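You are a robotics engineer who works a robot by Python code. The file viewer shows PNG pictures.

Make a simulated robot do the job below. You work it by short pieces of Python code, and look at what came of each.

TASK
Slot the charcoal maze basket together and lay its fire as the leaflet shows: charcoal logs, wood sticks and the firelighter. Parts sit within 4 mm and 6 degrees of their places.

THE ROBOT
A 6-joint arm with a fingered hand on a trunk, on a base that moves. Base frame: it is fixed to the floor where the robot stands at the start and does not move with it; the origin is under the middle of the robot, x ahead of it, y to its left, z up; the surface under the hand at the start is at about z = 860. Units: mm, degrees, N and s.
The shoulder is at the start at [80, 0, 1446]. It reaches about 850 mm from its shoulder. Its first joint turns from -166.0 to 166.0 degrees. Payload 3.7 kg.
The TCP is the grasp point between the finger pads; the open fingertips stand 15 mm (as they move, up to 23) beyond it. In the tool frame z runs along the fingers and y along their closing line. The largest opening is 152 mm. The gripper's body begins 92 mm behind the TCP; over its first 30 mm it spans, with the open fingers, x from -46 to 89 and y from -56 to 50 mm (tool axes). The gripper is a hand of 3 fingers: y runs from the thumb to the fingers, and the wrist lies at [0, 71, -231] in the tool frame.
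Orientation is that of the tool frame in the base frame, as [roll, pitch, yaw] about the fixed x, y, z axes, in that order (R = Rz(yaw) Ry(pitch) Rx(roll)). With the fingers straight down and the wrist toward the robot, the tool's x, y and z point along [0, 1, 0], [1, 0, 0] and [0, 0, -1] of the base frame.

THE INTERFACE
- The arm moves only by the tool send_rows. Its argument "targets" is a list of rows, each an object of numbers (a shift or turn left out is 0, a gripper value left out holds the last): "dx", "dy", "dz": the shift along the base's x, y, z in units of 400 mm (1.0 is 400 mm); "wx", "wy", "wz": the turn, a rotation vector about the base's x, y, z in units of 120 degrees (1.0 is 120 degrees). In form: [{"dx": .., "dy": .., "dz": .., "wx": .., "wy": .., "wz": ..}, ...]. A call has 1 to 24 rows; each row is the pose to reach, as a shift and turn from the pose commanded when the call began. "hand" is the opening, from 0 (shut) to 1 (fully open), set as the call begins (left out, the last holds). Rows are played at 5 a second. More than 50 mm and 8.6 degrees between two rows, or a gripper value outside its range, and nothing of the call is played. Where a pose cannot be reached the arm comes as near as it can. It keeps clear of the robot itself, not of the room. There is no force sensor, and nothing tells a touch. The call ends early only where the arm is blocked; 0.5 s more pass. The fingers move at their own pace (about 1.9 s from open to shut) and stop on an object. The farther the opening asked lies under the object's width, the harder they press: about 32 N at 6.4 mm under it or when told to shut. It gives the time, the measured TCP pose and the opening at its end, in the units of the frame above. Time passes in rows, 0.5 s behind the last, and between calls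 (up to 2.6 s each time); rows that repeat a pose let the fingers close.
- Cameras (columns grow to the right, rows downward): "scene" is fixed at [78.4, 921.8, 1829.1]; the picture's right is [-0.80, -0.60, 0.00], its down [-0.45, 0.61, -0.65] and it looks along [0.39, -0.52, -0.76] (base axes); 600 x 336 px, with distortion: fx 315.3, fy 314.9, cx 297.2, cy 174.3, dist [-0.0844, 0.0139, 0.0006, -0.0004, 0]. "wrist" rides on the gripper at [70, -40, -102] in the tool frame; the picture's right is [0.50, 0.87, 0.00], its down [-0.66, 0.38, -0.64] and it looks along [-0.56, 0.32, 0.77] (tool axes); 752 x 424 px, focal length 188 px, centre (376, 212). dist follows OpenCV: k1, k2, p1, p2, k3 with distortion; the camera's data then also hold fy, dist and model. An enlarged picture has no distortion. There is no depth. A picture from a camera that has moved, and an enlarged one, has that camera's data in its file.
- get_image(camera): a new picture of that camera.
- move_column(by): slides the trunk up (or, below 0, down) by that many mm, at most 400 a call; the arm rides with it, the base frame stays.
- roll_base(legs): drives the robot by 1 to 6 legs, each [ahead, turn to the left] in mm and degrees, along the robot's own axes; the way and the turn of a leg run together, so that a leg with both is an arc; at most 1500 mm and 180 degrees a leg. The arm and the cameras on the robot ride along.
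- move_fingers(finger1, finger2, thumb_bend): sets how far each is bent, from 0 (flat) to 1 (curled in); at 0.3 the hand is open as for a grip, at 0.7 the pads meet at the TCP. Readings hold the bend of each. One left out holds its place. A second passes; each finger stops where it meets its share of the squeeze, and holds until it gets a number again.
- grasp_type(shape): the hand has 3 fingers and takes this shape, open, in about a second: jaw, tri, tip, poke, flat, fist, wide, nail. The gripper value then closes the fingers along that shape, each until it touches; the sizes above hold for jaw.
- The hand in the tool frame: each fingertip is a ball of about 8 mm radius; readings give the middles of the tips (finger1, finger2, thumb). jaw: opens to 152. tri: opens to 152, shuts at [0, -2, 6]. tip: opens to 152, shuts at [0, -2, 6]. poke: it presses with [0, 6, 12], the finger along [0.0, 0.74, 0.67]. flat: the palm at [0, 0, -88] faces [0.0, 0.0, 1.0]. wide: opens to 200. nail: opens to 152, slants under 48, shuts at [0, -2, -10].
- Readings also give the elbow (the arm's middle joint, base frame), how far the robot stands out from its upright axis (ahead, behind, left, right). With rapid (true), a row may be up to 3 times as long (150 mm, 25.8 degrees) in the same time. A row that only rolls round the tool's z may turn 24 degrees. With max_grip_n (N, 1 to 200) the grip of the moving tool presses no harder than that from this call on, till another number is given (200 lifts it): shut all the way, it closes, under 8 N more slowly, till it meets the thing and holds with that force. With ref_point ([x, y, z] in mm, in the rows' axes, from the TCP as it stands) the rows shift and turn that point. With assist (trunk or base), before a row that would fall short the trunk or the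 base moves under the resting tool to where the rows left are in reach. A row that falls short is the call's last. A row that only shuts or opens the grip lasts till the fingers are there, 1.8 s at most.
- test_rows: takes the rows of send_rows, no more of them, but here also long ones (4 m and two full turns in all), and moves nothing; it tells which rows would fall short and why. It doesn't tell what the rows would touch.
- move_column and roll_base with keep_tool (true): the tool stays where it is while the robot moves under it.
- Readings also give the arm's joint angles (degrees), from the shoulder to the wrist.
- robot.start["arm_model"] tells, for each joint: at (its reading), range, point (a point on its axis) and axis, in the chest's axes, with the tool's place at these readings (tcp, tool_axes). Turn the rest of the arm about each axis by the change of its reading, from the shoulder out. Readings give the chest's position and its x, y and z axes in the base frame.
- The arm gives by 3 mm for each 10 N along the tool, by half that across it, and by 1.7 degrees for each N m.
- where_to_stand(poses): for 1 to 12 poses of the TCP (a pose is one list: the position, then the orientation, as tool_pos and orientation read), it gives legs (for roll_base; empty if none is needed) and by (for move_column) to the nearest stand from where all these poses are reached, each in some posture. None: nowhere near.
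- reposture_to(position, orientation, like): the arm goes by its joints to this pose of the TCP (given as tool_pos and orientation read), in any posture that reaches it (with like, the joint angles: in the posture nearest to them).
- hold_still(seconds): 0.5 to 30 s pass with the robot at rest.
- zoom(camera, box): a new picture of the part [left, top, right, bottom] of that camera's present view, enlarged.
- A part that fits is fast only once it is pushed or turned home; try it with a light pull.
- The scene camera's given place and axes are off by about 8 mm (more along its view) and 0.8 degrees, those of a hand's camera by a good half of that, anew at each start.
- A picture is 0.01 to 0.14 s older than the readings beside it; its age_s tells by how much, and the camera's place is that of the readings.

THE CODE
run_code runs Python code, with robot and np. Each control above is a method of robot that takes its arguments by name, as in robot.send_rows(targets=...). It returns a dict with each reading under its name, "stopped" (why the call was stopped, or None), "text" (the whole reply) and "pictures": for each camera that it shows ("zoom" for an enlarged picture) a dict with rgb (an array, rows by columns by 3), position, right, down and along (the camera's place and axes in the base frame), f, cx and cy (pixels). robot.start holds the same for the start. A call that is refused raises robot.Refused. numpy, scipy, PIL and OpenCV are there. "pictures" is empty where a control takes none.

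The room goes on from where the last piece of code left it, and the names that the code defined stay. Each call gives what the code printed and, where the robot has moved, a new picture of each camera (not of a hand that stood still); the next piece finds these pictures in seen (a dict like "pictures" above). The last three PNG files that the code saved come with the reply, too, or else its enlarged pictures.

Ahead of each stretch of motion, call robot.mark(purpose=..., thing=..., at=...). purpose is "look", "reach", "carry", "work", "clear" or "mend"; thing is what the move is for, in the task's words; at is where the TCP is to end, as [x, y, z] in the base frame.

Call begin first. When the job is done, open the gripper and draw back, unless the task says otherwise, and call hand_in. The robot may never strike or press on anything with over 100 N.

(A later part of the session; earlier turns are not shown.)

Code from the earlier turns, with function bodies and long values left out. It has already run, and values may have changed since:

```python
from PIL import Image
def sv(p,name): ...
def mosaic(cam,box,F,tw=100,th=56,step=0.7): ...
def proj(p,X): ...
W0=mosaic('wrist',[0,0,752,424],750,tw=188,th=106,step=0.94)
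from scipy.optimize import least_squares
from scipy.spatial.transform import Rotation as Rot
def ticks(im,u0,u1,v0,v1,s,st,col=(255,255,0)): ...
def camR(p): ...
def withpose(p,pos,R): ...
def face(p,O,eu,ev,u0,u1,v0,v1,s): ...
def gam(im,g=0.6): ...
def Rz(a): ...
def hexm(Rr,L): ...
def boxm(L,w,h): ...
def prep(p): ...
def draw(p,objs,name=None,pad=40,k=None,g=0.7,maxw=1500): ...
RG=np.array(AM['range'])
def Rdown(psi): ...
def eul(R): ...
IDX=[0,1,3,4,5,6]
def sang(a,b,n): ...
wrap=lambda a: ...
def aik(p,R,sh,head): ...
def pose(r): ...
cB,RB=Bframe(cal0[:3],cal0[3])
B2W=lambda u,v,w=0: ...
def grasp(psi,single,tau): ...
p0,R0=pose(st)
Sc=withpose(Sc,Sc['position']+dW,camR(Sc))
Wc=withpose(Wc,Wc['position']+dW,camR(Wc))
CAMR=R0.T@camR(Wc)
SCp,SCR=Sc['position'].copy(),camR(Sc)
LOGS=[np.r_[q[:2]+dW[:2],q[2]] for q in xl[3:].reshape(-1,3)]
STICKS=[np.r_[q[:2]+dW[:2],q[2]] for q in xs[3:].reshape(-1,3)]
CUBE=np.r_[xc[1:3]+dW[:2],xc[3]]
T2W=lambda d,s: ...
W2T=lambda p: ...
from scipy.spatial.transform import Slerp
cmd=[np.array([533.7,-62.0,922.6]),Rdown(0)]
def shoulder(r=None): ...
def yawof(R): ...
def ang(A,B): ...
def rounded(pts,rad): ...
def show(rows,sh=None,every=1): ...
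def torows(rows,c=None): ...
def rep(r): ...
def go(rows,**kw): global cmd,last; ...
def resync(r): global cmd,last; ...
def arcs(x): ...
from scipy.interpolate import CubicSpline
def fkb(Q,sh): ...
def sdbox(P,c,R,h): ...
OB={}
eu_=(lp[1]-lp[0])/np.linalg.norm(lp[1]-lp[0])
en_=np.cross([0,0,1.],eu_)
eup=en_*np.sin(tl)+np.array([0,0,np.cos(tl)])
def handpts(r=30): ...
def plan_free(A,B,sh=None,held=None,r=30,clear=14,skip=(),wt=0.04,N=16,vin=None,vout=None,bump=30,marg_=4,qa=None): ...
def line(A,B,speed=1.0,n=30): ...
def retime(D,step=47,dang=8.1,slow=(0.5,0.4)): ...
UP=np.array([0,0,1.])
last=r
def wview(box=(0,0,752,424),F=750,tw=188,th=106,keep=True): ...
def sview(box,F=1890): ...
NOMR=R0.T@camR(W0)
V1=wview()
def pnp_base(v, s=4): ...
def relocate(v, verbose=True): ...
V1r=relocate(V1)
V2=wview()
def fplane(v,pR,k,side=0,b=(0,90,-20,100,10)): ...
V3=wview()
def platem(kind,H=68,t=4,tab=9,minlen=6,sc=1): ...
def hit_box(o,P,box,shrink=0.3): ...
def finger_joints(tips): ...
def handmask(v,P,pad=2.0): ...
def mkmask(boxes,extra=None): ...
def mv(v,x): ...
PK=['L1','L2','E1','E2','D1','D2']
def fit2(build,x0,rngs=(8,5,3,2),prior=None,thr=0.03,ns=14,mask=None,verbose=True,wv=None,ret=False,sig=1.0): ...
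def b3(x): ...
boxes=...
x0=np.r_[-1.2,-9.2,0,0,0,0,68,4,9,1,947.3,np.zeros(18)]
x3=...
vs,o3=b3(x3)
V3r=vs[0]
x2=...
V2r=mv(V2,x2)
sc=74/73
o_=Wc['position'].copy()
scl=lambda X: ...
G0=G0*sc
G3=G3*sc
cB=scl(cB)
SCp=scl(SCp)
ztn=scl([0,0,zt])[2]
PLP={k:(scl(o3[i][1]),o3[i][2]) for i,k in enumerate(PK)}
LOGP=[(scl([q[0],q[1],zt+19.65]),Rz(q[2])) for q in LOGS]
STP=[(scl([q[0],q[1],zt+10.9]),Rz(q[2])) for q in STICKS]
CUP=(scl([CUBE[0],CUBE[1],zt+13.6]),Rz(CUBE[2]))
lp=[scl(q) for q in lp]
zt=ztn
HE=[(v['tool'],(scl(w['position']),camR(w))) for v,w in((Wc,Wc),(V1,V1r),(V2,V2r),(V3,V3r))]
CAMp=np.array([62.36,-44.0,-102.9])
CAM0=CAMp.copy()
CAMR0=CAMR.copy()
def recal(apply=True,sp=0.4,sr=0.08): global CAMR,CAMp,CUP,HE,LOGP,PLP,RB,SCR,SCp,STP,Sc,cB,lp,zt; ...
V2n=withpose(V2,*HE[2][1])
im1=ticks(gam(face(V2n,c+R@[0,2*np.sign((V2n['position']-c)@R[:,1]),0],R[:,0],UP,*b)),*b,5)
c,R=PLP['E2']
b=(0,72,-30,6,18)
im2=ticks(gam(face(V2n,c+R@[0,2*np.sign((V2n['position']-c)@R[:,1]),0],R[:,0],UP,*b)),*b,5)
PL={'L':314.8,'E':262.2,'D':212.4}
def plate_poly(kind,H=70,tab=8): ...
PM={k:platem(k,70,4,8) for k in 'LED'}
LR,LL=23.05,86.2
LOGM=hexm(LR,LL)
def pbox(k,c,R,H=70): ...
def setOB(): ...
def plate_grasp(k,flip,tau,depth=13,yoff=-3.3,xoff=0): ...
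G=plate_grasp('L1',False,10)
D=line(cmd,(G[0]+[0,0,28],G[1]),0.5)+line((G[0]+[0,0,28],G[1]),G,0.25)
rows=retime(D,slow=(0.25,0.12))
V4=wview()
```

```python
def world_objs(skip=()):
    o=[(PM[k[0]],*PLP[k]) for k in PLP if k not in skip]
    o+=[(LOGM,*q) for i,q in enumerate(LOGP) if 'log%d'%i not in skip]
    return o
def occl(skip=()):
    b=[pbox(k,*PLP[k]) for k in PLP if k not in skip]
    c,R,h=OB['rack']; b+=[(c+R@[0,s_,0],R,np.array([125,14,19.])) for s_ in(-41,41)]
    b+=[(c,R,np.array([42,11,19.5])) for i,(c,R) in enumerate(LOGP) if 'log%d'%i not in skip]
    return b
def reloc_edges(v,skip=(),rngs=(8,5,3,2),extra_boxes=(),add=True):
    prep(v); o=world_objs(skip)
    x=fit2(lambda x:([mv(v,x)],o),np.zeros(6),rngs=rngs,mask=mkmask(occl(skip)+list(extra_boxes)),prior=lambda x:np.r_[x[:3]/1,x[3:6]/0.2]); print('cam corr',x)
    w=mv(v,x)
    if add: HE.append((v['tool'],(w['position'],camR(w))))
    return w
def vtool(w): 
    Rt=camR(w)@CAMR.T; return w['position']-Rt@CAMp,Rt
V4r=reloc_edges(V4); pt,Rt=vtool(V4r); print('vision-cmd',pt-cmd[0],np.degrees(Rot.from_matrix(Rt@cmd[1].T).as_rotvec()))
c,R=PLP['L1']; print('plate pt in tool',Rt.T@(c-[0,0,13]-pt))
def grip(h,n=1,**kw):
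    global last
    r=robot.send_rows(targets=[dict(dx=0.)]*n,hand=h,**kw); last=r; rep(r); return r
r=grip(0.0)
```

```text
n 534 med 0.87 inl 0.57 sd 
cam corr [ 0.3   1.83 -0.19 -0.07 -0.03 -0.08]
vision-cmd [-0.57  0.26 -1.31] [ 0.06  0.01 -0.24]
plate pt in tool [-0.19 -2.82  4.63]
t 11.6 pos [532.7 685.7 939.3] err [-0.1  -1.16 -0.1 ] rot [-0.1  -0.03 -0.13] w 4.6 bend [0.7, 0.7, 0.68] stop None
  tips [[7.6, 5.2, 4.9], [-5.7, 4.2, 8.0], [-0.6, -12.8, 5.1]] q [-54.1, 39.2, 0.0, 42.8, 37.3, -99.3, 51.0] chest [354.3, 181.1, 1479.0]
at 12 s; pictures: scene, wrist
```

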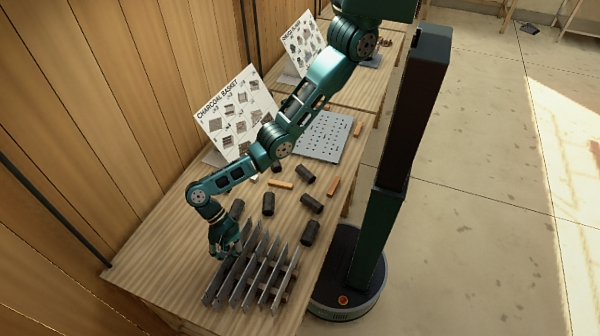

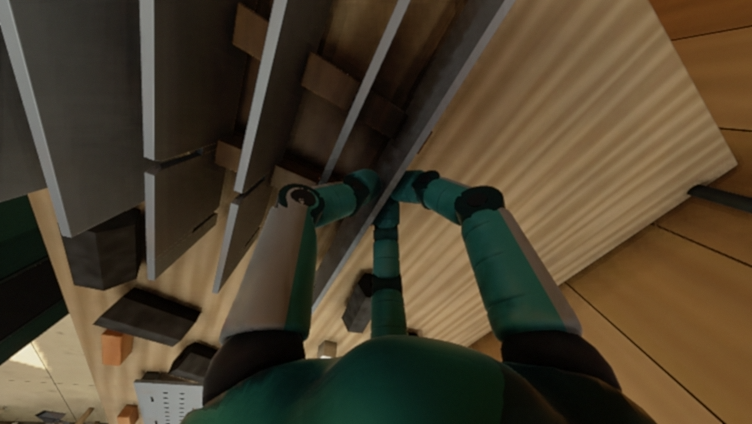

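```python
NOMp=R0.T@(W0['position']-p0)
def wview(box=(0,0,752,424),F=750,tw=188,th=106):
    global last
    r=robot.get_image(camera='wrist'); r=robot.get_image(camera='wrist')
    m=mosaic('wrist',list(box),F,tw=tw,th=th,step=0.94)
    Rt=camR(m)@NOMR.T; pt=m['position']-Rt@NOMp
    v=withpose(m,pt+Rt@CAMp,Rt@CAMR); v['tool']=(pt,Rt); v['read']={k:last[k] for k in last if k not in('pictures','text')}
    return v
print(robot.get_image(camera='wrist').keys())
HE.pop()
V5=wview((0,0,752,370)); print(V5['tool'][0],V4['position'],V4['tool'][0])
V5r=reloc_edges(V5,skip=('L1',),extra_boxes=[pbox('L1',*PLP['L1'])],rngs=(12,8,5,3,2))
def fit_plate(views,k,c,R,boxes=(),rngs=(15,10,6,4,3,2),extra=None,thr=0.03,verbose=2,pr=(3,3)):
    for v in views: prep(v)
    mk=lambda x:(c+R@x[:3],R@Rot.from_rotvec(np.radians(x[3:])).as_matrix())
    x=fit2(lambda x:(views,[(PM[k[0]],*mk(x))]),np.zeros(6),rngs=rngs,mask=mkmask(list(boxes),extra),prior=lambda x:np.r_[x[:3]/pr[0],x[3:]/pr[1]],verbose=verbose,ns=24,thr=thr)
    print('plate corr',x); return mk(x)
c5,R5=fit_plate([V5r],'L1',*PLP['L1'],boxes=occl(('L1',)))
draw(V5r,[(PM['L'],c5,R5)]+world_objs(('L1',)),'a.png',maxw=1900)
```

```text
dict_keys(['stopped', 'text', 'taken', 'pictures'])
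[532.11 685.32 937.65] [ 478.42  715.92 1050.93] [531.9 685.5 938.2]
n 441 med 0.46 inl 0.84 sd 
cam corr [-0.16  0.98 -0.29 -0.05  0.06 -0.08]
n 118 med 0.8 inl 0.57 sd [0.17 0.16 0.39 0.07 0.1  0.03]
plate corr [13.12 -1.14 -0.46  0.87  7.62  1.75]
at 12 s; pictures: a.png
```

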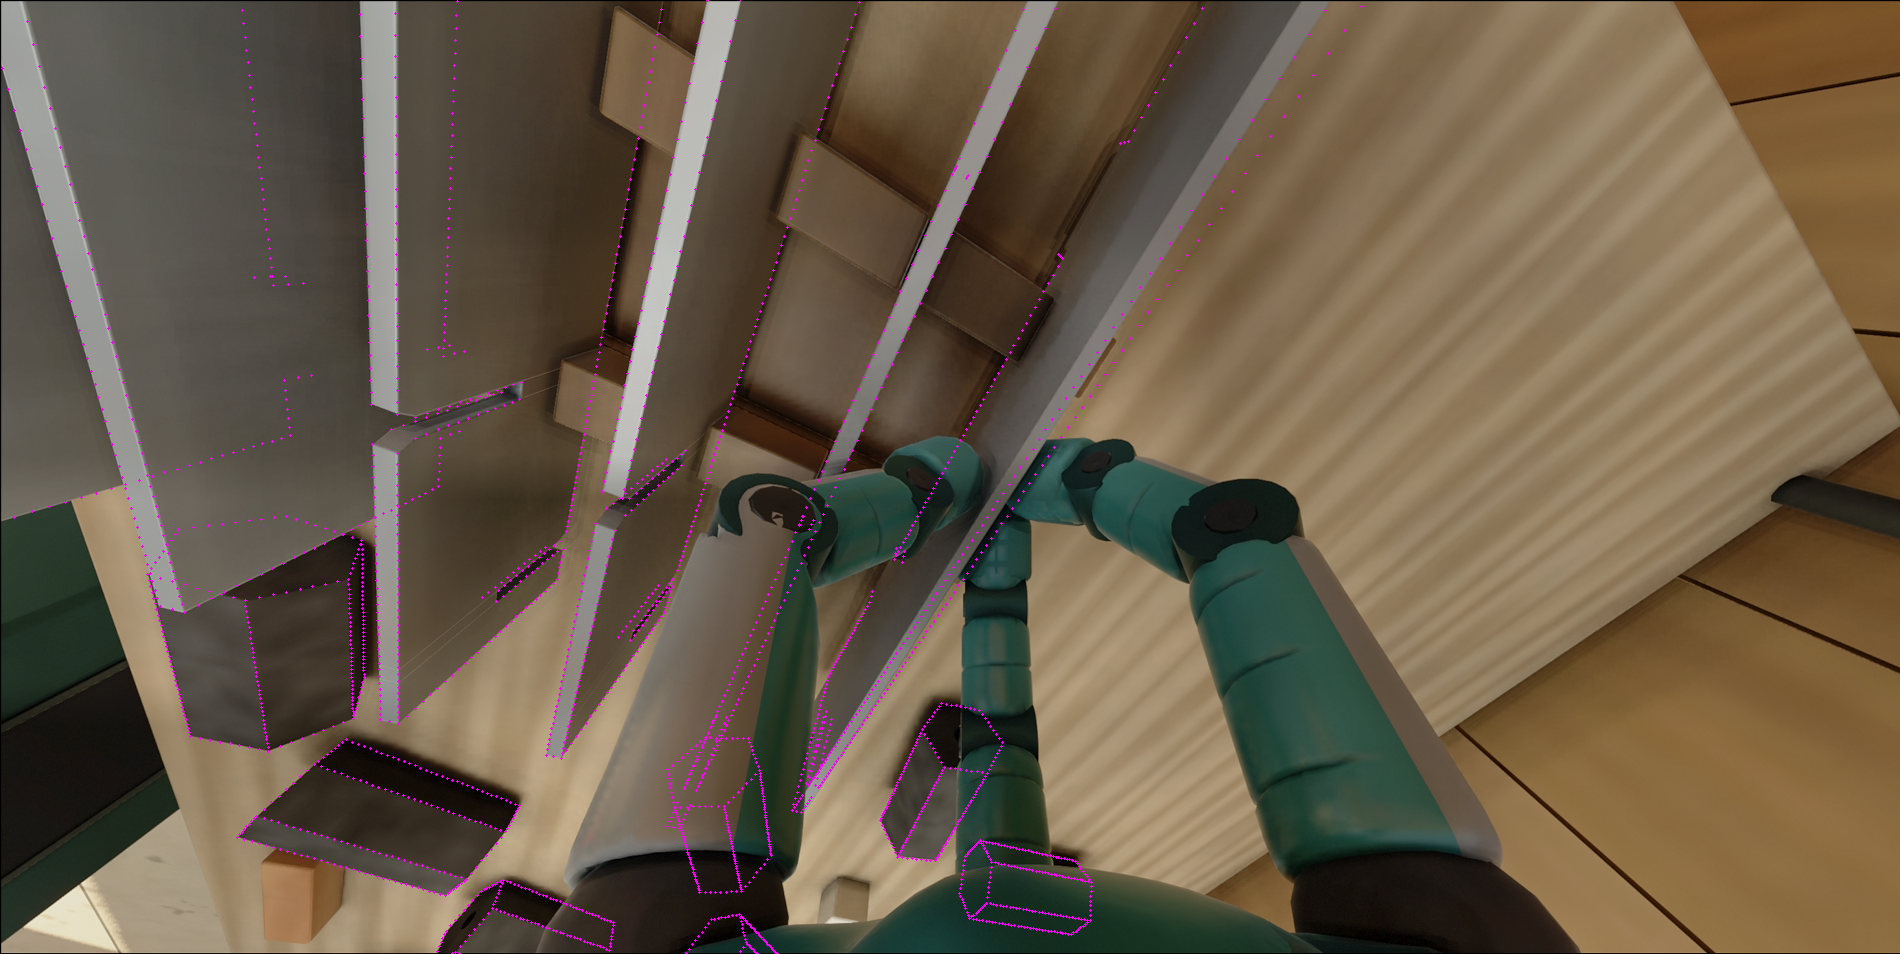

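```python
robot.mark(purpose='carry',thing='first long wall',at=(B2W(0,111,63)).tolist())
rows=retime(line(cmd,(cmd[0]+[0,0,38],cmd[1]),0.25),slow=(0.1,0.2)); show(rows)
r=go(rows)
V6=wview((0,0,752,370)); S6=sview([180,190,310,325])
sv(S6,'b.png'); Image.fromarray(V6['rgb']).resize((1900,int(1900*V6['rgb'].shape[0]/V6['rgb'].shape[1]))).save('a.png')
```

```text
0 [533. 687. 945.] T [284. 526.] yaw 15 tilt 10 (array([ -54.,   39.,   45.,   38., -101.,   52.]), 14)
1 [533. 687. 955.] T [284. 526.] yaw 15 tilt 10 (array([ -54.,   38.,   48.,   38., -103.,   54.]), 12)
2 [533. 687. 967.] T [284. 526.] yaw 15 tilt 10 (array([ -54.,   38.,   52.,   38., -105.,   56.]), 10)
3 [533. 687. 977.] T [284. 526.] yaw 15 tilt 10 (array([ -54.,   37.,   55.,   39., -107.,   57.]), 8)
t 13.0 pos [534.7 688.  977.1] err [ 1.9   1.14 -0.3 ] rot [-0.1  -0.03 -0.23] w 4.2 bend [0.72, 0.71, 0.68] stop None
  tips [[5.2, 3.3, 3.3], [-5.5, 3.2, 4.6], [0.2, -11.1, 6.3]] q [-54.0, 37.5, 0.0, 54.8, 38.8, -107.4, 57.4] chest [353.1, 183.6, 1480.0]
at 13 s; pictures: scene, wrist, b.png, a.png
```

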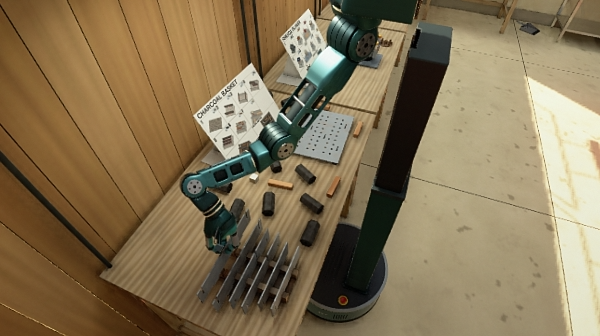

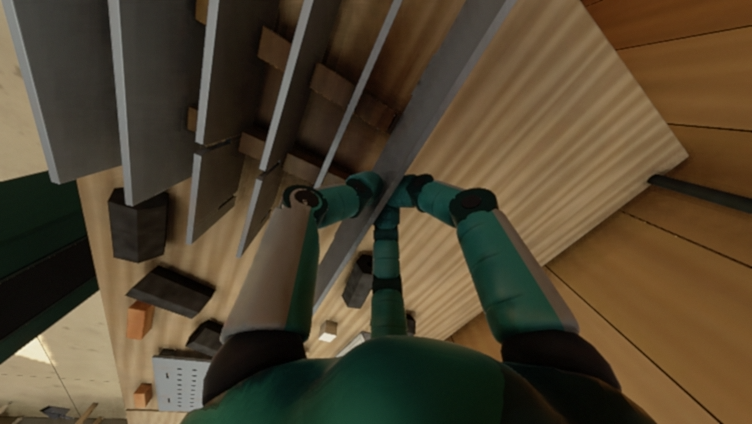

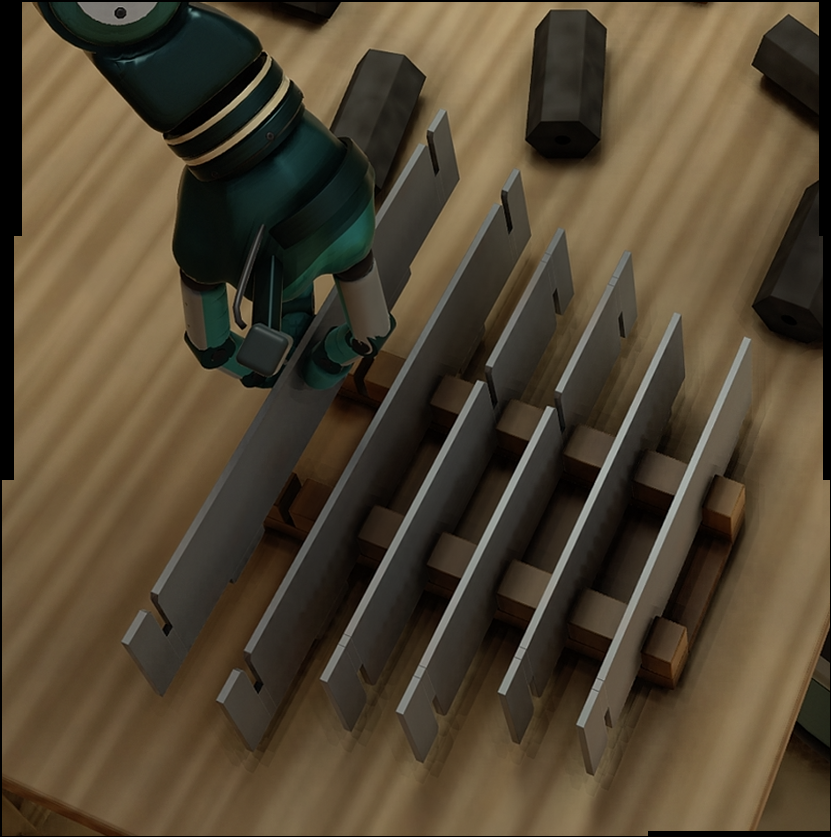

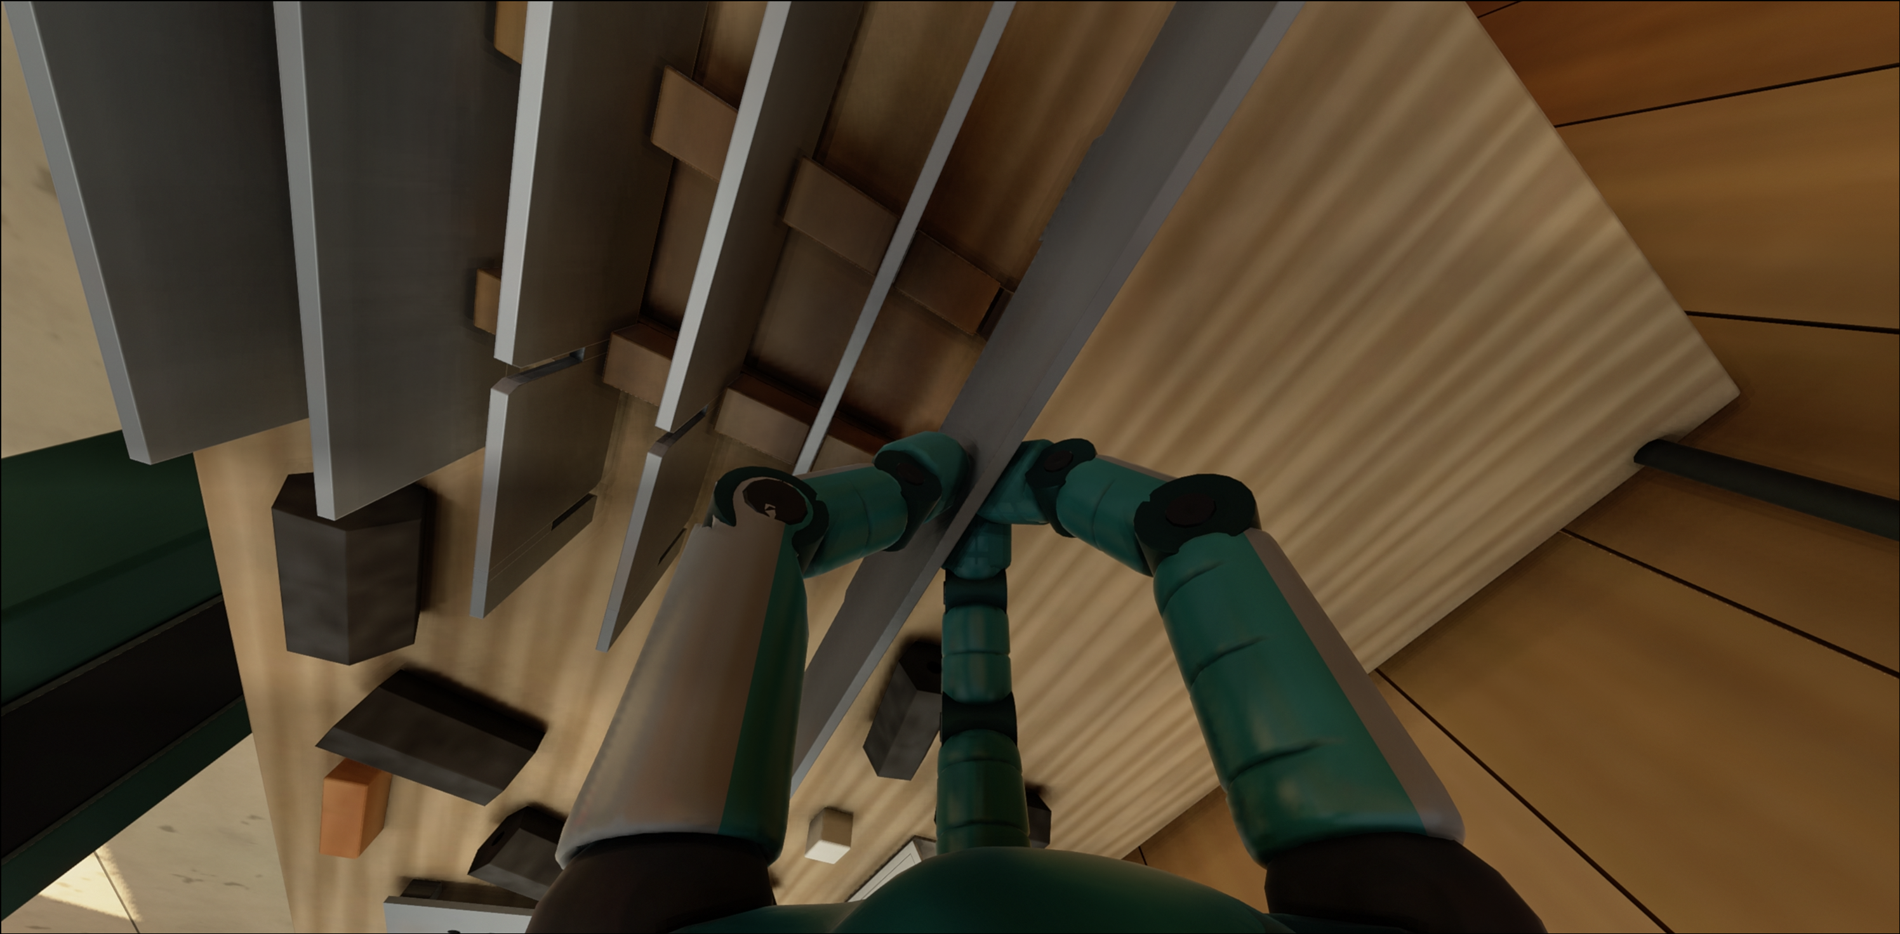

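```python
V6r=reloc_edges(V6,skip=('L1',),extra_boxes=[pbox('L1',PLP['L1'][0]+[0,0,38],PLP['L1'][1])],rngs=(12,8,5,3,2))
def init_pts(obs,c,R):
    mk=lambda x:(c+R@x[:3],R@Rot.from_rotvec(np.radians(x[3:])).as_matrix())
    def f(x):
        cc,RR=mk(x); return np.r_[np.concatenate([proj(v,cc+RR@np.array(X,float))-uv for v,X,uv in obs]),x[:3]/2,x[3:]/6]
    r=least_squares(f,np.zeros(6)); print('init',r.x,np.abs(r.fun[:-6]).max()); return mk(r.x)
c,R=init_pts([(S6,(-157.4,-2,0),(127,648)),(S6,(-157.4,-2,-70),(164,696)),(S6,(157.4,-2,0),(448,111)),(S6,(157.4,-2,-70),(460,181))],PLP['L1'][0]+[0,0,38],PLP['L1'][1])
def robot_mask(p,uv,P):
    # scene view: leave out what the arm and hand hide
    if 'tool' in p: return np.ones(len(P),bool)
    pt,Rt=pose(last); q=np.array(last['joint angles'])[IDX]; _,_,J=fkb(q[None],shoulder()); J=[j[0] for j in J]
    S=[(pt+Rt@np.array(c_),r_) for c_,r_ in(([0,0,-115],58),([0,10,-150],50),([0,35,-185],42),([0,71,-231],52),([70,-40,-104],26),([50,-28,-110],20))]
    S+=[(pt+Rt@(a+(b-a)*t),13) for F in finger_joints(last['fingertips']) for a,b in zip(F[:-1],F[1:]) for t in np.linspace(0,1,5)]
    S+=[(J[1]+(J[2]-J[1])*t,62) for t in np.linspace(0,1,12)]+[(J[2]+(J[4]-J[2])*t,50) for t in np.linspace(0,1,12)]
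    o=p['position']; d=P-o; L=np.linalg.norm(d,axis=1); d/=L[:,None]; ok=np.ones(len(P),bool)
    for c_,rr in S:
        t=np.clip((c_-o)@d.T,0,L); ok&=np.linalg.norm(o+d*t[:,None]-c_,axis=1)>rr
    return ok
c6,R6=fit_plate([V6r,S6],'L1',c,R,boxes=occl(('L1',)),rngs=[(20,4),(10,3),(6,2),(3,2),(2,1.5)],extra=robot_mask)
def inhand(c,R,tool):
    pt,Rt=tool; return Rt.T@(c-pt),Rt.T@R
print('rel to upright',np.degrees(Rot.from_matrix(PLP['L1'][1].T@R6).as_rotvec()),PLP['L1'][1].T@(c6-PLP['L1'][0]))
H6=inhand(c6,R6,vtool(V6r)); print(H6[0],vtool(V6r)[0]-cmd[0])
draw(V6r,[(PM['L'],c6,R6)],'a.png',maxw=1500); draw(S6,[(PM['L'],c6,R6)],'b.png',maxw=1500)
```

```text
n 574 med 0.41 inl 0.89 sd 
cam corr [-0.39  2.41 -1.46 -0.1   0.06  0.01]
init [-1.34  0.15 -1.45  0.98 -0.59 -0.09] 1.4582006307085749
n 455 med 0.17 inl 0.95 sd [0.04 0.04 0.12 0.02 0.03 0.01]
plate corr [ 0.12 -0.19  2.67 -0.03  0.48  0.34]
rel to upright [ 0.95 -0.11  0.25] [-1.26 -0.08 39.21]
[ 2.5  -4.47 -9.05] [ 0.7   1.59 -1.04]
at 13 s; pictures: a.png, b.png
```

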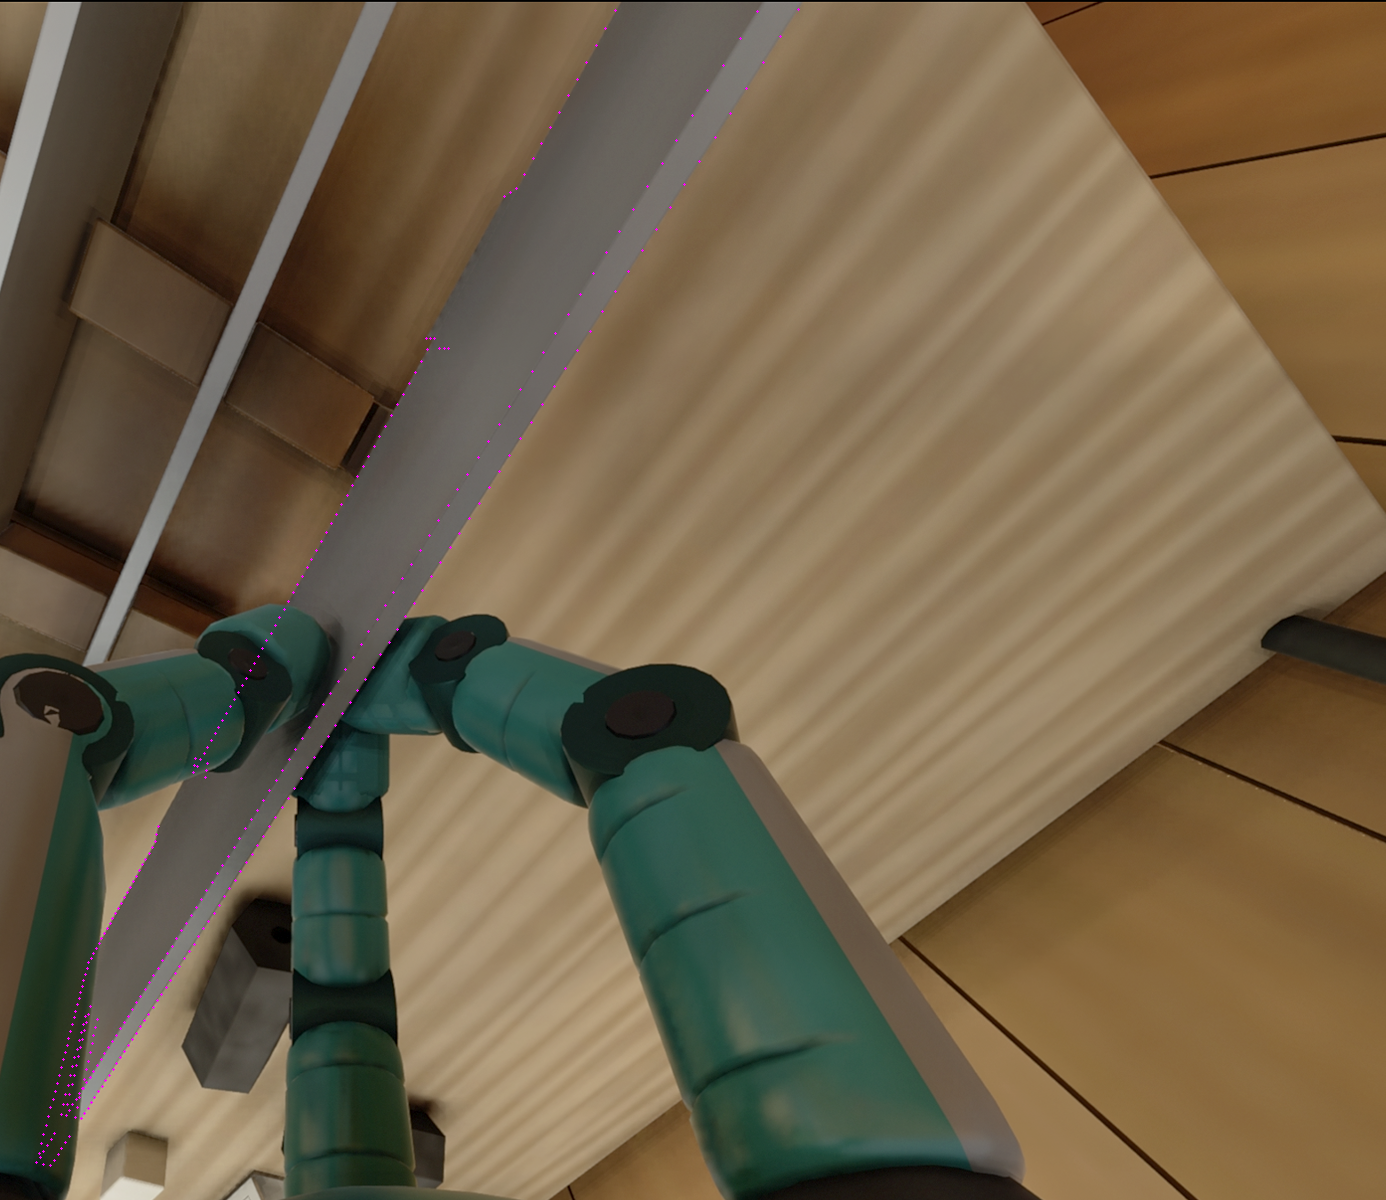

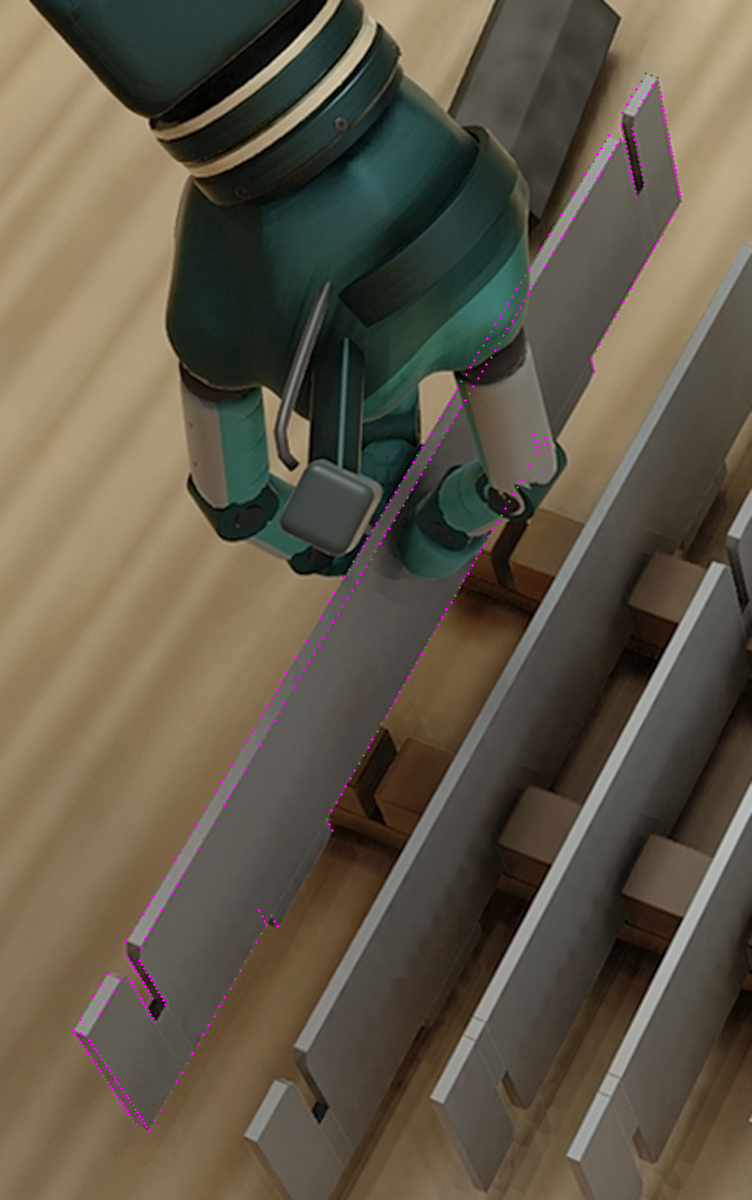

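```python
print(V6['tool'][0],last['tool_pos'],V5['tool'][0],NOMp)
def fit_rack(S,skip):
    prep(S); ks=[k for k in PLP if k not in skip and W2T(PLP[k][0])[1]>400]; c0=np.mean([PLP[k][0] for k in ks],0)
    def b(x): return [S],[(PM[k[0]],c0+Rz(x[2])@(PLP[k][0]-c0)+[x[0],x[1],0],Rz(x[2])@PLP[k][1]) for k in ks]
    x=fit2(b,np.zeros(3),rngs=(4,3,2,1.5),mask=mkmask(occl(skip),robot_mask)); print('rack moved',x); return x
fit_rack(S6,('L1',))
B2W=lambda u,v,w=0:cB+RB@np.array([u,v,w],float)
def heldpts(k,H):
    L=PL[k[0]]/2; P=np.array([[x,0,z] for x in np.linspace(-L,L,9) for z in(0,-40,-80)]); return H[0]+P@H[1].T
def tool_for(c,R,H):
    Rt=R@H[1].T; return c-Rt@H[0],Rt
TGT={'L1':(B2W(0,111,70),RB@Rz(180)),'L2':(B2W(0,-111,70),RB@Rz(180)),'E1':(B2W(-137.5,0,70),RB@Rz(90)),'E2':(B2W(137.5,0,70),RB@Rz(-90)),'D1':(B2W(-51.3,37,70),RB),'D2':(B2W(51.3,-37,70),RB@Rz(180))}
del OB['L1']
Tg=tool_for(TGT['L1'][0]+[0,0,16],TGT['L1'][1],H6); Tu=(Tg[0]+[0,0,20],Tg[1])
D=plan_free(cmd,Tu,held=heldpts('L',H6),r=10,clear=22,vin=-UP,N=20)+line(Tu,Tg,0.3)
rows=retime(D,slow=(0.3,0.15),dang=7.9); show(rows,every=2); print(len(rows))
```

```text
[533.99 686.24 977.82] [534.7, 688.0, 977.1] [532.11 685.32 937.65] [  70.45  -41.18 -101.98]
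n 858 med 0.23 inl 0.97 sd 
rack moved [ 0.04 -0.07  0.03]
free: len 988 rot 237 tilt 35 clear -49 (mid -49) jmarg 4.6
0 [550. 679. 979.] T [298. 513.] yaw 12 tilt 9 (array([ -52.,   37.,   55.,   39., -109.,   59.]), 6)
2 [621. 643. 984.] T [358. 461.] yaw -0 tilt 6 (array([ -42.,   39.,   52.,   41., -110.,   64.]), 5)
4 [689. 604. 985.] T [414. 405.] yaw -16 tilt 7 (array([ -32.,   41.,   48.,   43., -109.,   69.]), 6)
6 [723. 569. 984.] T [437. 363.] yaw -31 tilt 6 (array([ -25.,   35.,   60.,   46., -106.,   80.]), 9)
8 [736. 537. 988.] T [442. 328.] yaw -47 tilt 6 (array([ -22.,   25.,   78.,   45., -102.,   92.]), 13)
10 [785. 517. 995.] T [484. 296.] yaw -62 tilt 8 (array([-17.,  24.,  82.,  42., -94.,  98.]), 21)
12 [ 857.  474. 1000.] T [542. 237.] yaw -74 tilt 11 (array([-10.,  27.,  78.,  38., -88.,  99.]), 27)
14 [878. 383. 996.] T [539. 143.] yaw -78 tilt 8 (array([  2.,  26.,  80.,  41., -94.,  96.]), 21)
16 [902. 299. 986.] T [540.  55.] yaw -91 tilt 6 (array([ 12.,  27.,  76.,  40., -93.,  97.]), 22)
18 [911. 238. 972.] T [533.  -6.] yaw -107 tilt 5 (array([ 18.,  25.,  76.,  36., -87., 104.]), 28)
20 [907. 174. 962.] T [513. -67.] yaw -122 tilt 5 (array([ 25.,  23.,  78.,  36., -81., 110.]), 34)
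22 [873. 108. 973.] T [ 462. -122.] yaw -124 tilt 14 (array([ 42.,  18.,  82.,  52., -88.,  99.]), 27)
24 [869.  75. 972.] T [ 450. -152.] yaw -120 tilt 29 (array([ 53.,  22.,  68.,  68., -93.,  80.]), 22)
26 [812.  38. 982.] T [ 386. -174.] yaw -124 tilt 30 (array([  63.,   16.,   79.,   70., -100.,   82.]), 15)
28 [759.  15. 995.] T [ 328. -181.] yaw -137 tilt 21 (array([ 67.,   7.,  99.,  61., -99.,  96.]), 16)
30 [757.  10. 987.] T [ 325. -186.] yaw -149 tilt 13 (array([ 61.,   4., 106.,  47., -89., 108.]), 26)
32 [759.  10. 980.] T [ 328. -187.] yaw -160 tilt 10 (array([ 53.,   2., 109.,  32., -81., 122.]), 34)
34 [760.  10. 967.] T [ 328. -187.] yaw -163 tilt 10 (array([ 50.,   2., 108.,  27., -77., 125.]), 38)
35 [760.  10. 958.] T [ 328. -187.] yaw -163 tilt 10 (array([ 50.,   1., 106.,  27., -75., 124.]), 40)
36
at 13 s; pictures: none, as the robot has not moved
```

```python
NOMp=np.array([70,-40.3,-102.])
def plan_free(A,B,sh=None,held=None,r=30,clear=14,skip=(),wt=0.04,N=16,vin=None,vout=None,bump=40,marg_=4,qa=None,via=None,wmax=1.0):
    sh=sh or shoulder()
    def sol(X):
        so,m=aik(X[0],X[1],*sh); assert so,('out of reach',X[0],m); return so[0][1][IDX]
    qa=sol(A) if qa is None else qa; qb=sol(B); HP,HR=handpts(r)
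    if held is not None: HP=np.vstack([HP,held]); HR=np.r_[HR,np.zeros(len(held))]
    obs=[v for k,v in OB.items() if k not in skip]
    def dist(p,R):
        W=p[:,None]+np.einsum('nij,mj->nmi',R,HP); return np.min([sdbox(W,*o) for o in obs],0)-HR
    lo,hi=RG[IDX,0].copy(),RG[IDX,1].copy(); lo[2]=17; lo[1]=-25; hi[2]=135
    ts=np.linspace(0,1,N+1)[:,None]
    de=dist(*fkb(np.array([qa,qb]),sh)[:2]).min(1); need=np.minimum(clear,np.minimum(de[0]+np.arange(N+1)*8,de[1]+np.arange(N+1)[::-1]*8))[1:-1,None]
    def f(x):
        Q=np.vstack([qa,x.reshape(-1,6),qb]); p,R,J=fkb(Q,sh)
        dp=np.diff(p,axis=0); dr=np.degrees(Rot.from_matrix(R[1:]@R[:-1].transpose(0,2,1)).as_rotvec()); dq=np.diff(Q,axis=0)
        pm,Rm,_=fkb((Q[1:]+Q[:-1])/2,sh); nm=np.r_[min(de[0],clear),need[:,0],min(de[1],clear)]; nm=np.minimum(nm[1:],nm[:-1])[:,None]
        out=[dp/46,dr/8,dq/25,np.diff(dp,axis=0)/35,np.diff(dr,axis=0)/6,np.degrees(R[1:-1,:2,2]-(Rl[1:-1]))*wt,
             np.maximum(0,lo+marg_-Q[1:-1])*0.6,np.maximum(0,Q[1:-1]-hi+marg_)*0.6,np.maximum(0,need-dist(p[1:-1],R[1:-1]))*0.25,np.maximum(0,nm-dist(pm,Rm))*0.25]
        if vout is not None: out.append((dp[0]-vout*(dp[0]@vout))/15)
        if vin is not None: out.append((dp[-1]-vin*(dp[-1]@vin))/15)
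        return np.concatenate([o.ravel() for o in out])
    # first guess: a raised path, the yaw turning as the last joint asks
    y0,y1=yawof(A[1]),yawof(B[1]); dy=wrap(y1-y0); want=-(qb[5]-qa[5])-(qb[0]-qa[0]); dy+=360*np.round((want-dy)/360)
    sl=Slerp([0,1],Rot.from_matrix([Rdown(y0).T@A[1],Rdown(y1).T@B[1]]))(ts[:,0]).as_matrix(); Rg=np.array([Rdown(y0+dy*t)@m for t,m in zip(ts[:,0],sl)]); Rl=Rg[:,:2,2]
    P,s=rounded([A[0]]+list(via or [])+[B[0]],100); P=np.stack([np.interp(ts[:,0]*s[-1],s,P[:,k]) for k in range(3)],1); P[:,2]+=bump*np.minimum(1,np.sin(np.pi*ts[:,0])*2.5)
    Q=qa+(qb-qa)*ts
    for i in range(1,N):
        so,m=aik(P[i],Rg[i],*sh)
        if so: q=so[0][1][IDX]; q[5]+=360*np.round((Q[i,5]-q[5])/360); Q[i]=np.clip(q,lo,hi)
    x=Q[1:-1].ravel(); n=len(x)
    def jac(x):
        f0=f(x); Jm=np.zeros((len(f0),n))
        for i in range(n):
            y=x.copy(); y[i]+=1e-3; Jm[:,i]=(f(y)-f0)/1e-3
        return Jm
    res=least_squares(f,x,jac=jac,max_nfev=60,ftol=1e-4)
    Q=CubicSpline(ts[:,0],np.vstack([qa,res.x.reshape(-1,6),qb]))(np.linspace(0,1,160)); p,R,_=fkb(Q,sh); d=dist(p,R).min(1)
    global PINFO
    PINFO=dict(len=np.linalg.norm(np.diff(p,axis=0),axis=1).sum(),rot=sum(ang(R[i],R[i+1]) for i in range(159)),tilt=np.degrees(np.arccos(np.clip(-R[:,2,2].max(),-1,1))),clear=d.min(),ends=de.min(),mid=d[20:-20].min(),jm=np.minimum(Q-RG[IDX,0],RG[IDX,1]-Q).min())
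    print('free:',{k:round(float(v),1) for k,v in PINFO.items()})
    out=list(zip(p,R)); out[0]=(np.array(A[0]),A[1]); out[-1]=(np.array(B[0]),B[1]); return [(a,b,wmax) for a,b in out]
D=plan_free(cmd,Tu,held=heldpts('L',H6),r=10,clear=25,vin=-UP,N=20)+line(Tu,Tg,0.3)
rows=retime(D,slow=(0.3,0.15),dang=8.3); show(rows,every=2); print(len(rows))
```

```text
free: {'len': 722.4, 'rot': 178.2, 'tilt': 10.0, 'clear': 10.1, 'ends': 10.1, 'mid': 23.5, 'jm': 3.9}
0 [538. 677. 980.] T [287. 514.] yaw 12 tilt 10 (array([ -53.,   34.,   61.,   40., -109.,   61.]), 6)
2 [560. 632. 992.] T [297. 465.] yaw -2 tilt 9 (array([ -48.,   25.,   80.,   43., -111.,   75.]), 4)
4 [585. 568. 997.] T [304. 398.] yaw -18 tilt 9 (array([ -40.,   14.,   98.,   45., -111.,   87.]), 4)
6 [606. 500. 998.] T [306. 326.] yaw -34 tilt 9 (array([ -31.,    5.,  111.,   45., -109.,   94.]), 6)
8 [ 622.  431. 1000.] T [304. 255.] yaw -50 tilt 9 (array([ -20.,   -4.,  121.,   44., -108.,   99.]), 7)
10 [ 635.  363. 1002.] T [299. 186.] yaw -66 tilt 8 (array([  -6.,  -10.,  128.,   44., -107.,  101.]), 8)
12 [ 648.  297. 1001.] T [294. 119.] yaw -82 tilt 7 (array([  10.,  -14.,  131.,   44., -107.,  101.]), 8)
14 [ 667.  235. 1000.] T [297.  54.] yaw -98 tilt 7 (array([  25.,  -14.,  131.,   43., -107.,  102.]), 8)
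16 [694. 173. 998.] T [307. -13.] yaw -114 tilt 8 (array([  36.,  -10.,  128.,   41., -103.,  104.]), 12)
18 [723. 108. 993.] T [318. -83.] yaw -130 tilt 9 (array([ 44.,  -5., 122.,  38., -98., 108.]), 17)
20 [747.  45. 987.] T [ 325. -150.] yaw -146 tilt 10 (array([ 50.,   0., 114.,  34., -90., 114.]), 25)
22 [760.  11. 980.] T [ 328. -186.] yaw -159 tilt 10 (array([ 51.,   3., 109.,  29., -81., 123.]), 34)
24 [760.  10. 966.] T [ 328. -187.] yaw -163 tilt 10 (array([ 50.,   2., 107.,  27., -77., 125.]), 38)
25 [760.  10. 958.] T [ 328. -187.] yaw -163 tilt 10 (array([ 50.,   1., 106.,  27., -75., 124.]), 40)
26
at 13 s; pictures: none, as the robot has not moved
```

```python
def densepts(k,H):
    L=PL[k[0]]/2; P=np.array([[x,0,z] for x in np.linspace(-L,L,64) for z in(0,-25,-50,-70)]+[[x,0,-80] for x in ([-95,-80,-65,65,80,95] if k[0]=='L' else [56,71,86] if k[0]=='D' else [])]); return H[0]+P@H[1].T
def check(rows,held=None,r=30,skip=()):
    HP,HR=handpts(r)
    if held is not None: HP=np.vstack([HP,held]); HR=np.r_[HR,np.zeros(len(held))]
    seq=[tuple(cmd)]+list(rows); out=[]
    for a,b in zip(seq[:-1],seq[1:]):
        best=(1e9,'')
        for p,R,_ in line(a,b,n=5)[1:]:
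            W=p+HP@R.T
            for k,o in OB.items():
                if k in skip: continue
                d=(sdbox(W,*o)-HR).min()
                if d<best[0]: best=(d,k)
        out.append('%.0f%s'%best)
    print('clear:',' '.join(out))
def tested(rows):
    t=robot.test_rows(targets=torows(rows[:24]))['text']; 
    if not t.startswith('every row'): print(t); raise RuntimeError('reach')
Tu=(Tg[0]+[0,0,6],Tg[1])
D=plan_free(cmd,Tu,held=heldpts('L',H6),r=10,clear=25,vin=-UP,N=20)
rows=retime(D,slow=(0.35,0.35),dang=8.4); print(len(rows)); check(rows,densepts('L',H6),r=10); tested(rows)
assert len(rows)<=24
r=go(rows)
V7=wview((0,0,752,370)); S7=sview([265,85,375,175])
Image.fromarray(S7['rgb']).resize((S7['rgb'].shape[1]*2,S7['rgb'].shape[0]*2),Image.BICUBIC).save('b.png'); Image.fromarray(V7['rgb']).resize((1900,int(1900*V7['rgb'].shape[0]/V7['rgb'].shape[1]))).save('a.png')
```

```text
free: {'len': 725.8, 'rot': 178.2, 'tilt': 10.0, 'clear': 10.1, 'ends': 10.1, 'mid': 23.5, 'jm': 3.9}
23
clear: 13rack 15rack 21rack 21L2 27L2 28log2 26log1 26log1 27log1 35log1 34log0 32leaflet 30leaflet 25log3 25log3 30log3 32log4 35log4 34log4 29base 22base 16base 12base
t 18.1 pos [757.2   7.9 961.4] err [-2.41 -2.3  -2.3 ] rot [0.08 0.3  0.07] w 4.4 bend [0.72, 0.71, 0.68] stop None
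  tips [[5.2, 3.3, 3.3], [-5.5, 3.2, 4.6], [0.2, -11.1, 6.3]] q [50.5, 1.3, 0.0, 107.3, 26.9, -76.4, 125.0] chest [354.0, 181.9, 1480.1]
at 18 s; pictures: scene, wrist, b.png, a.png
```

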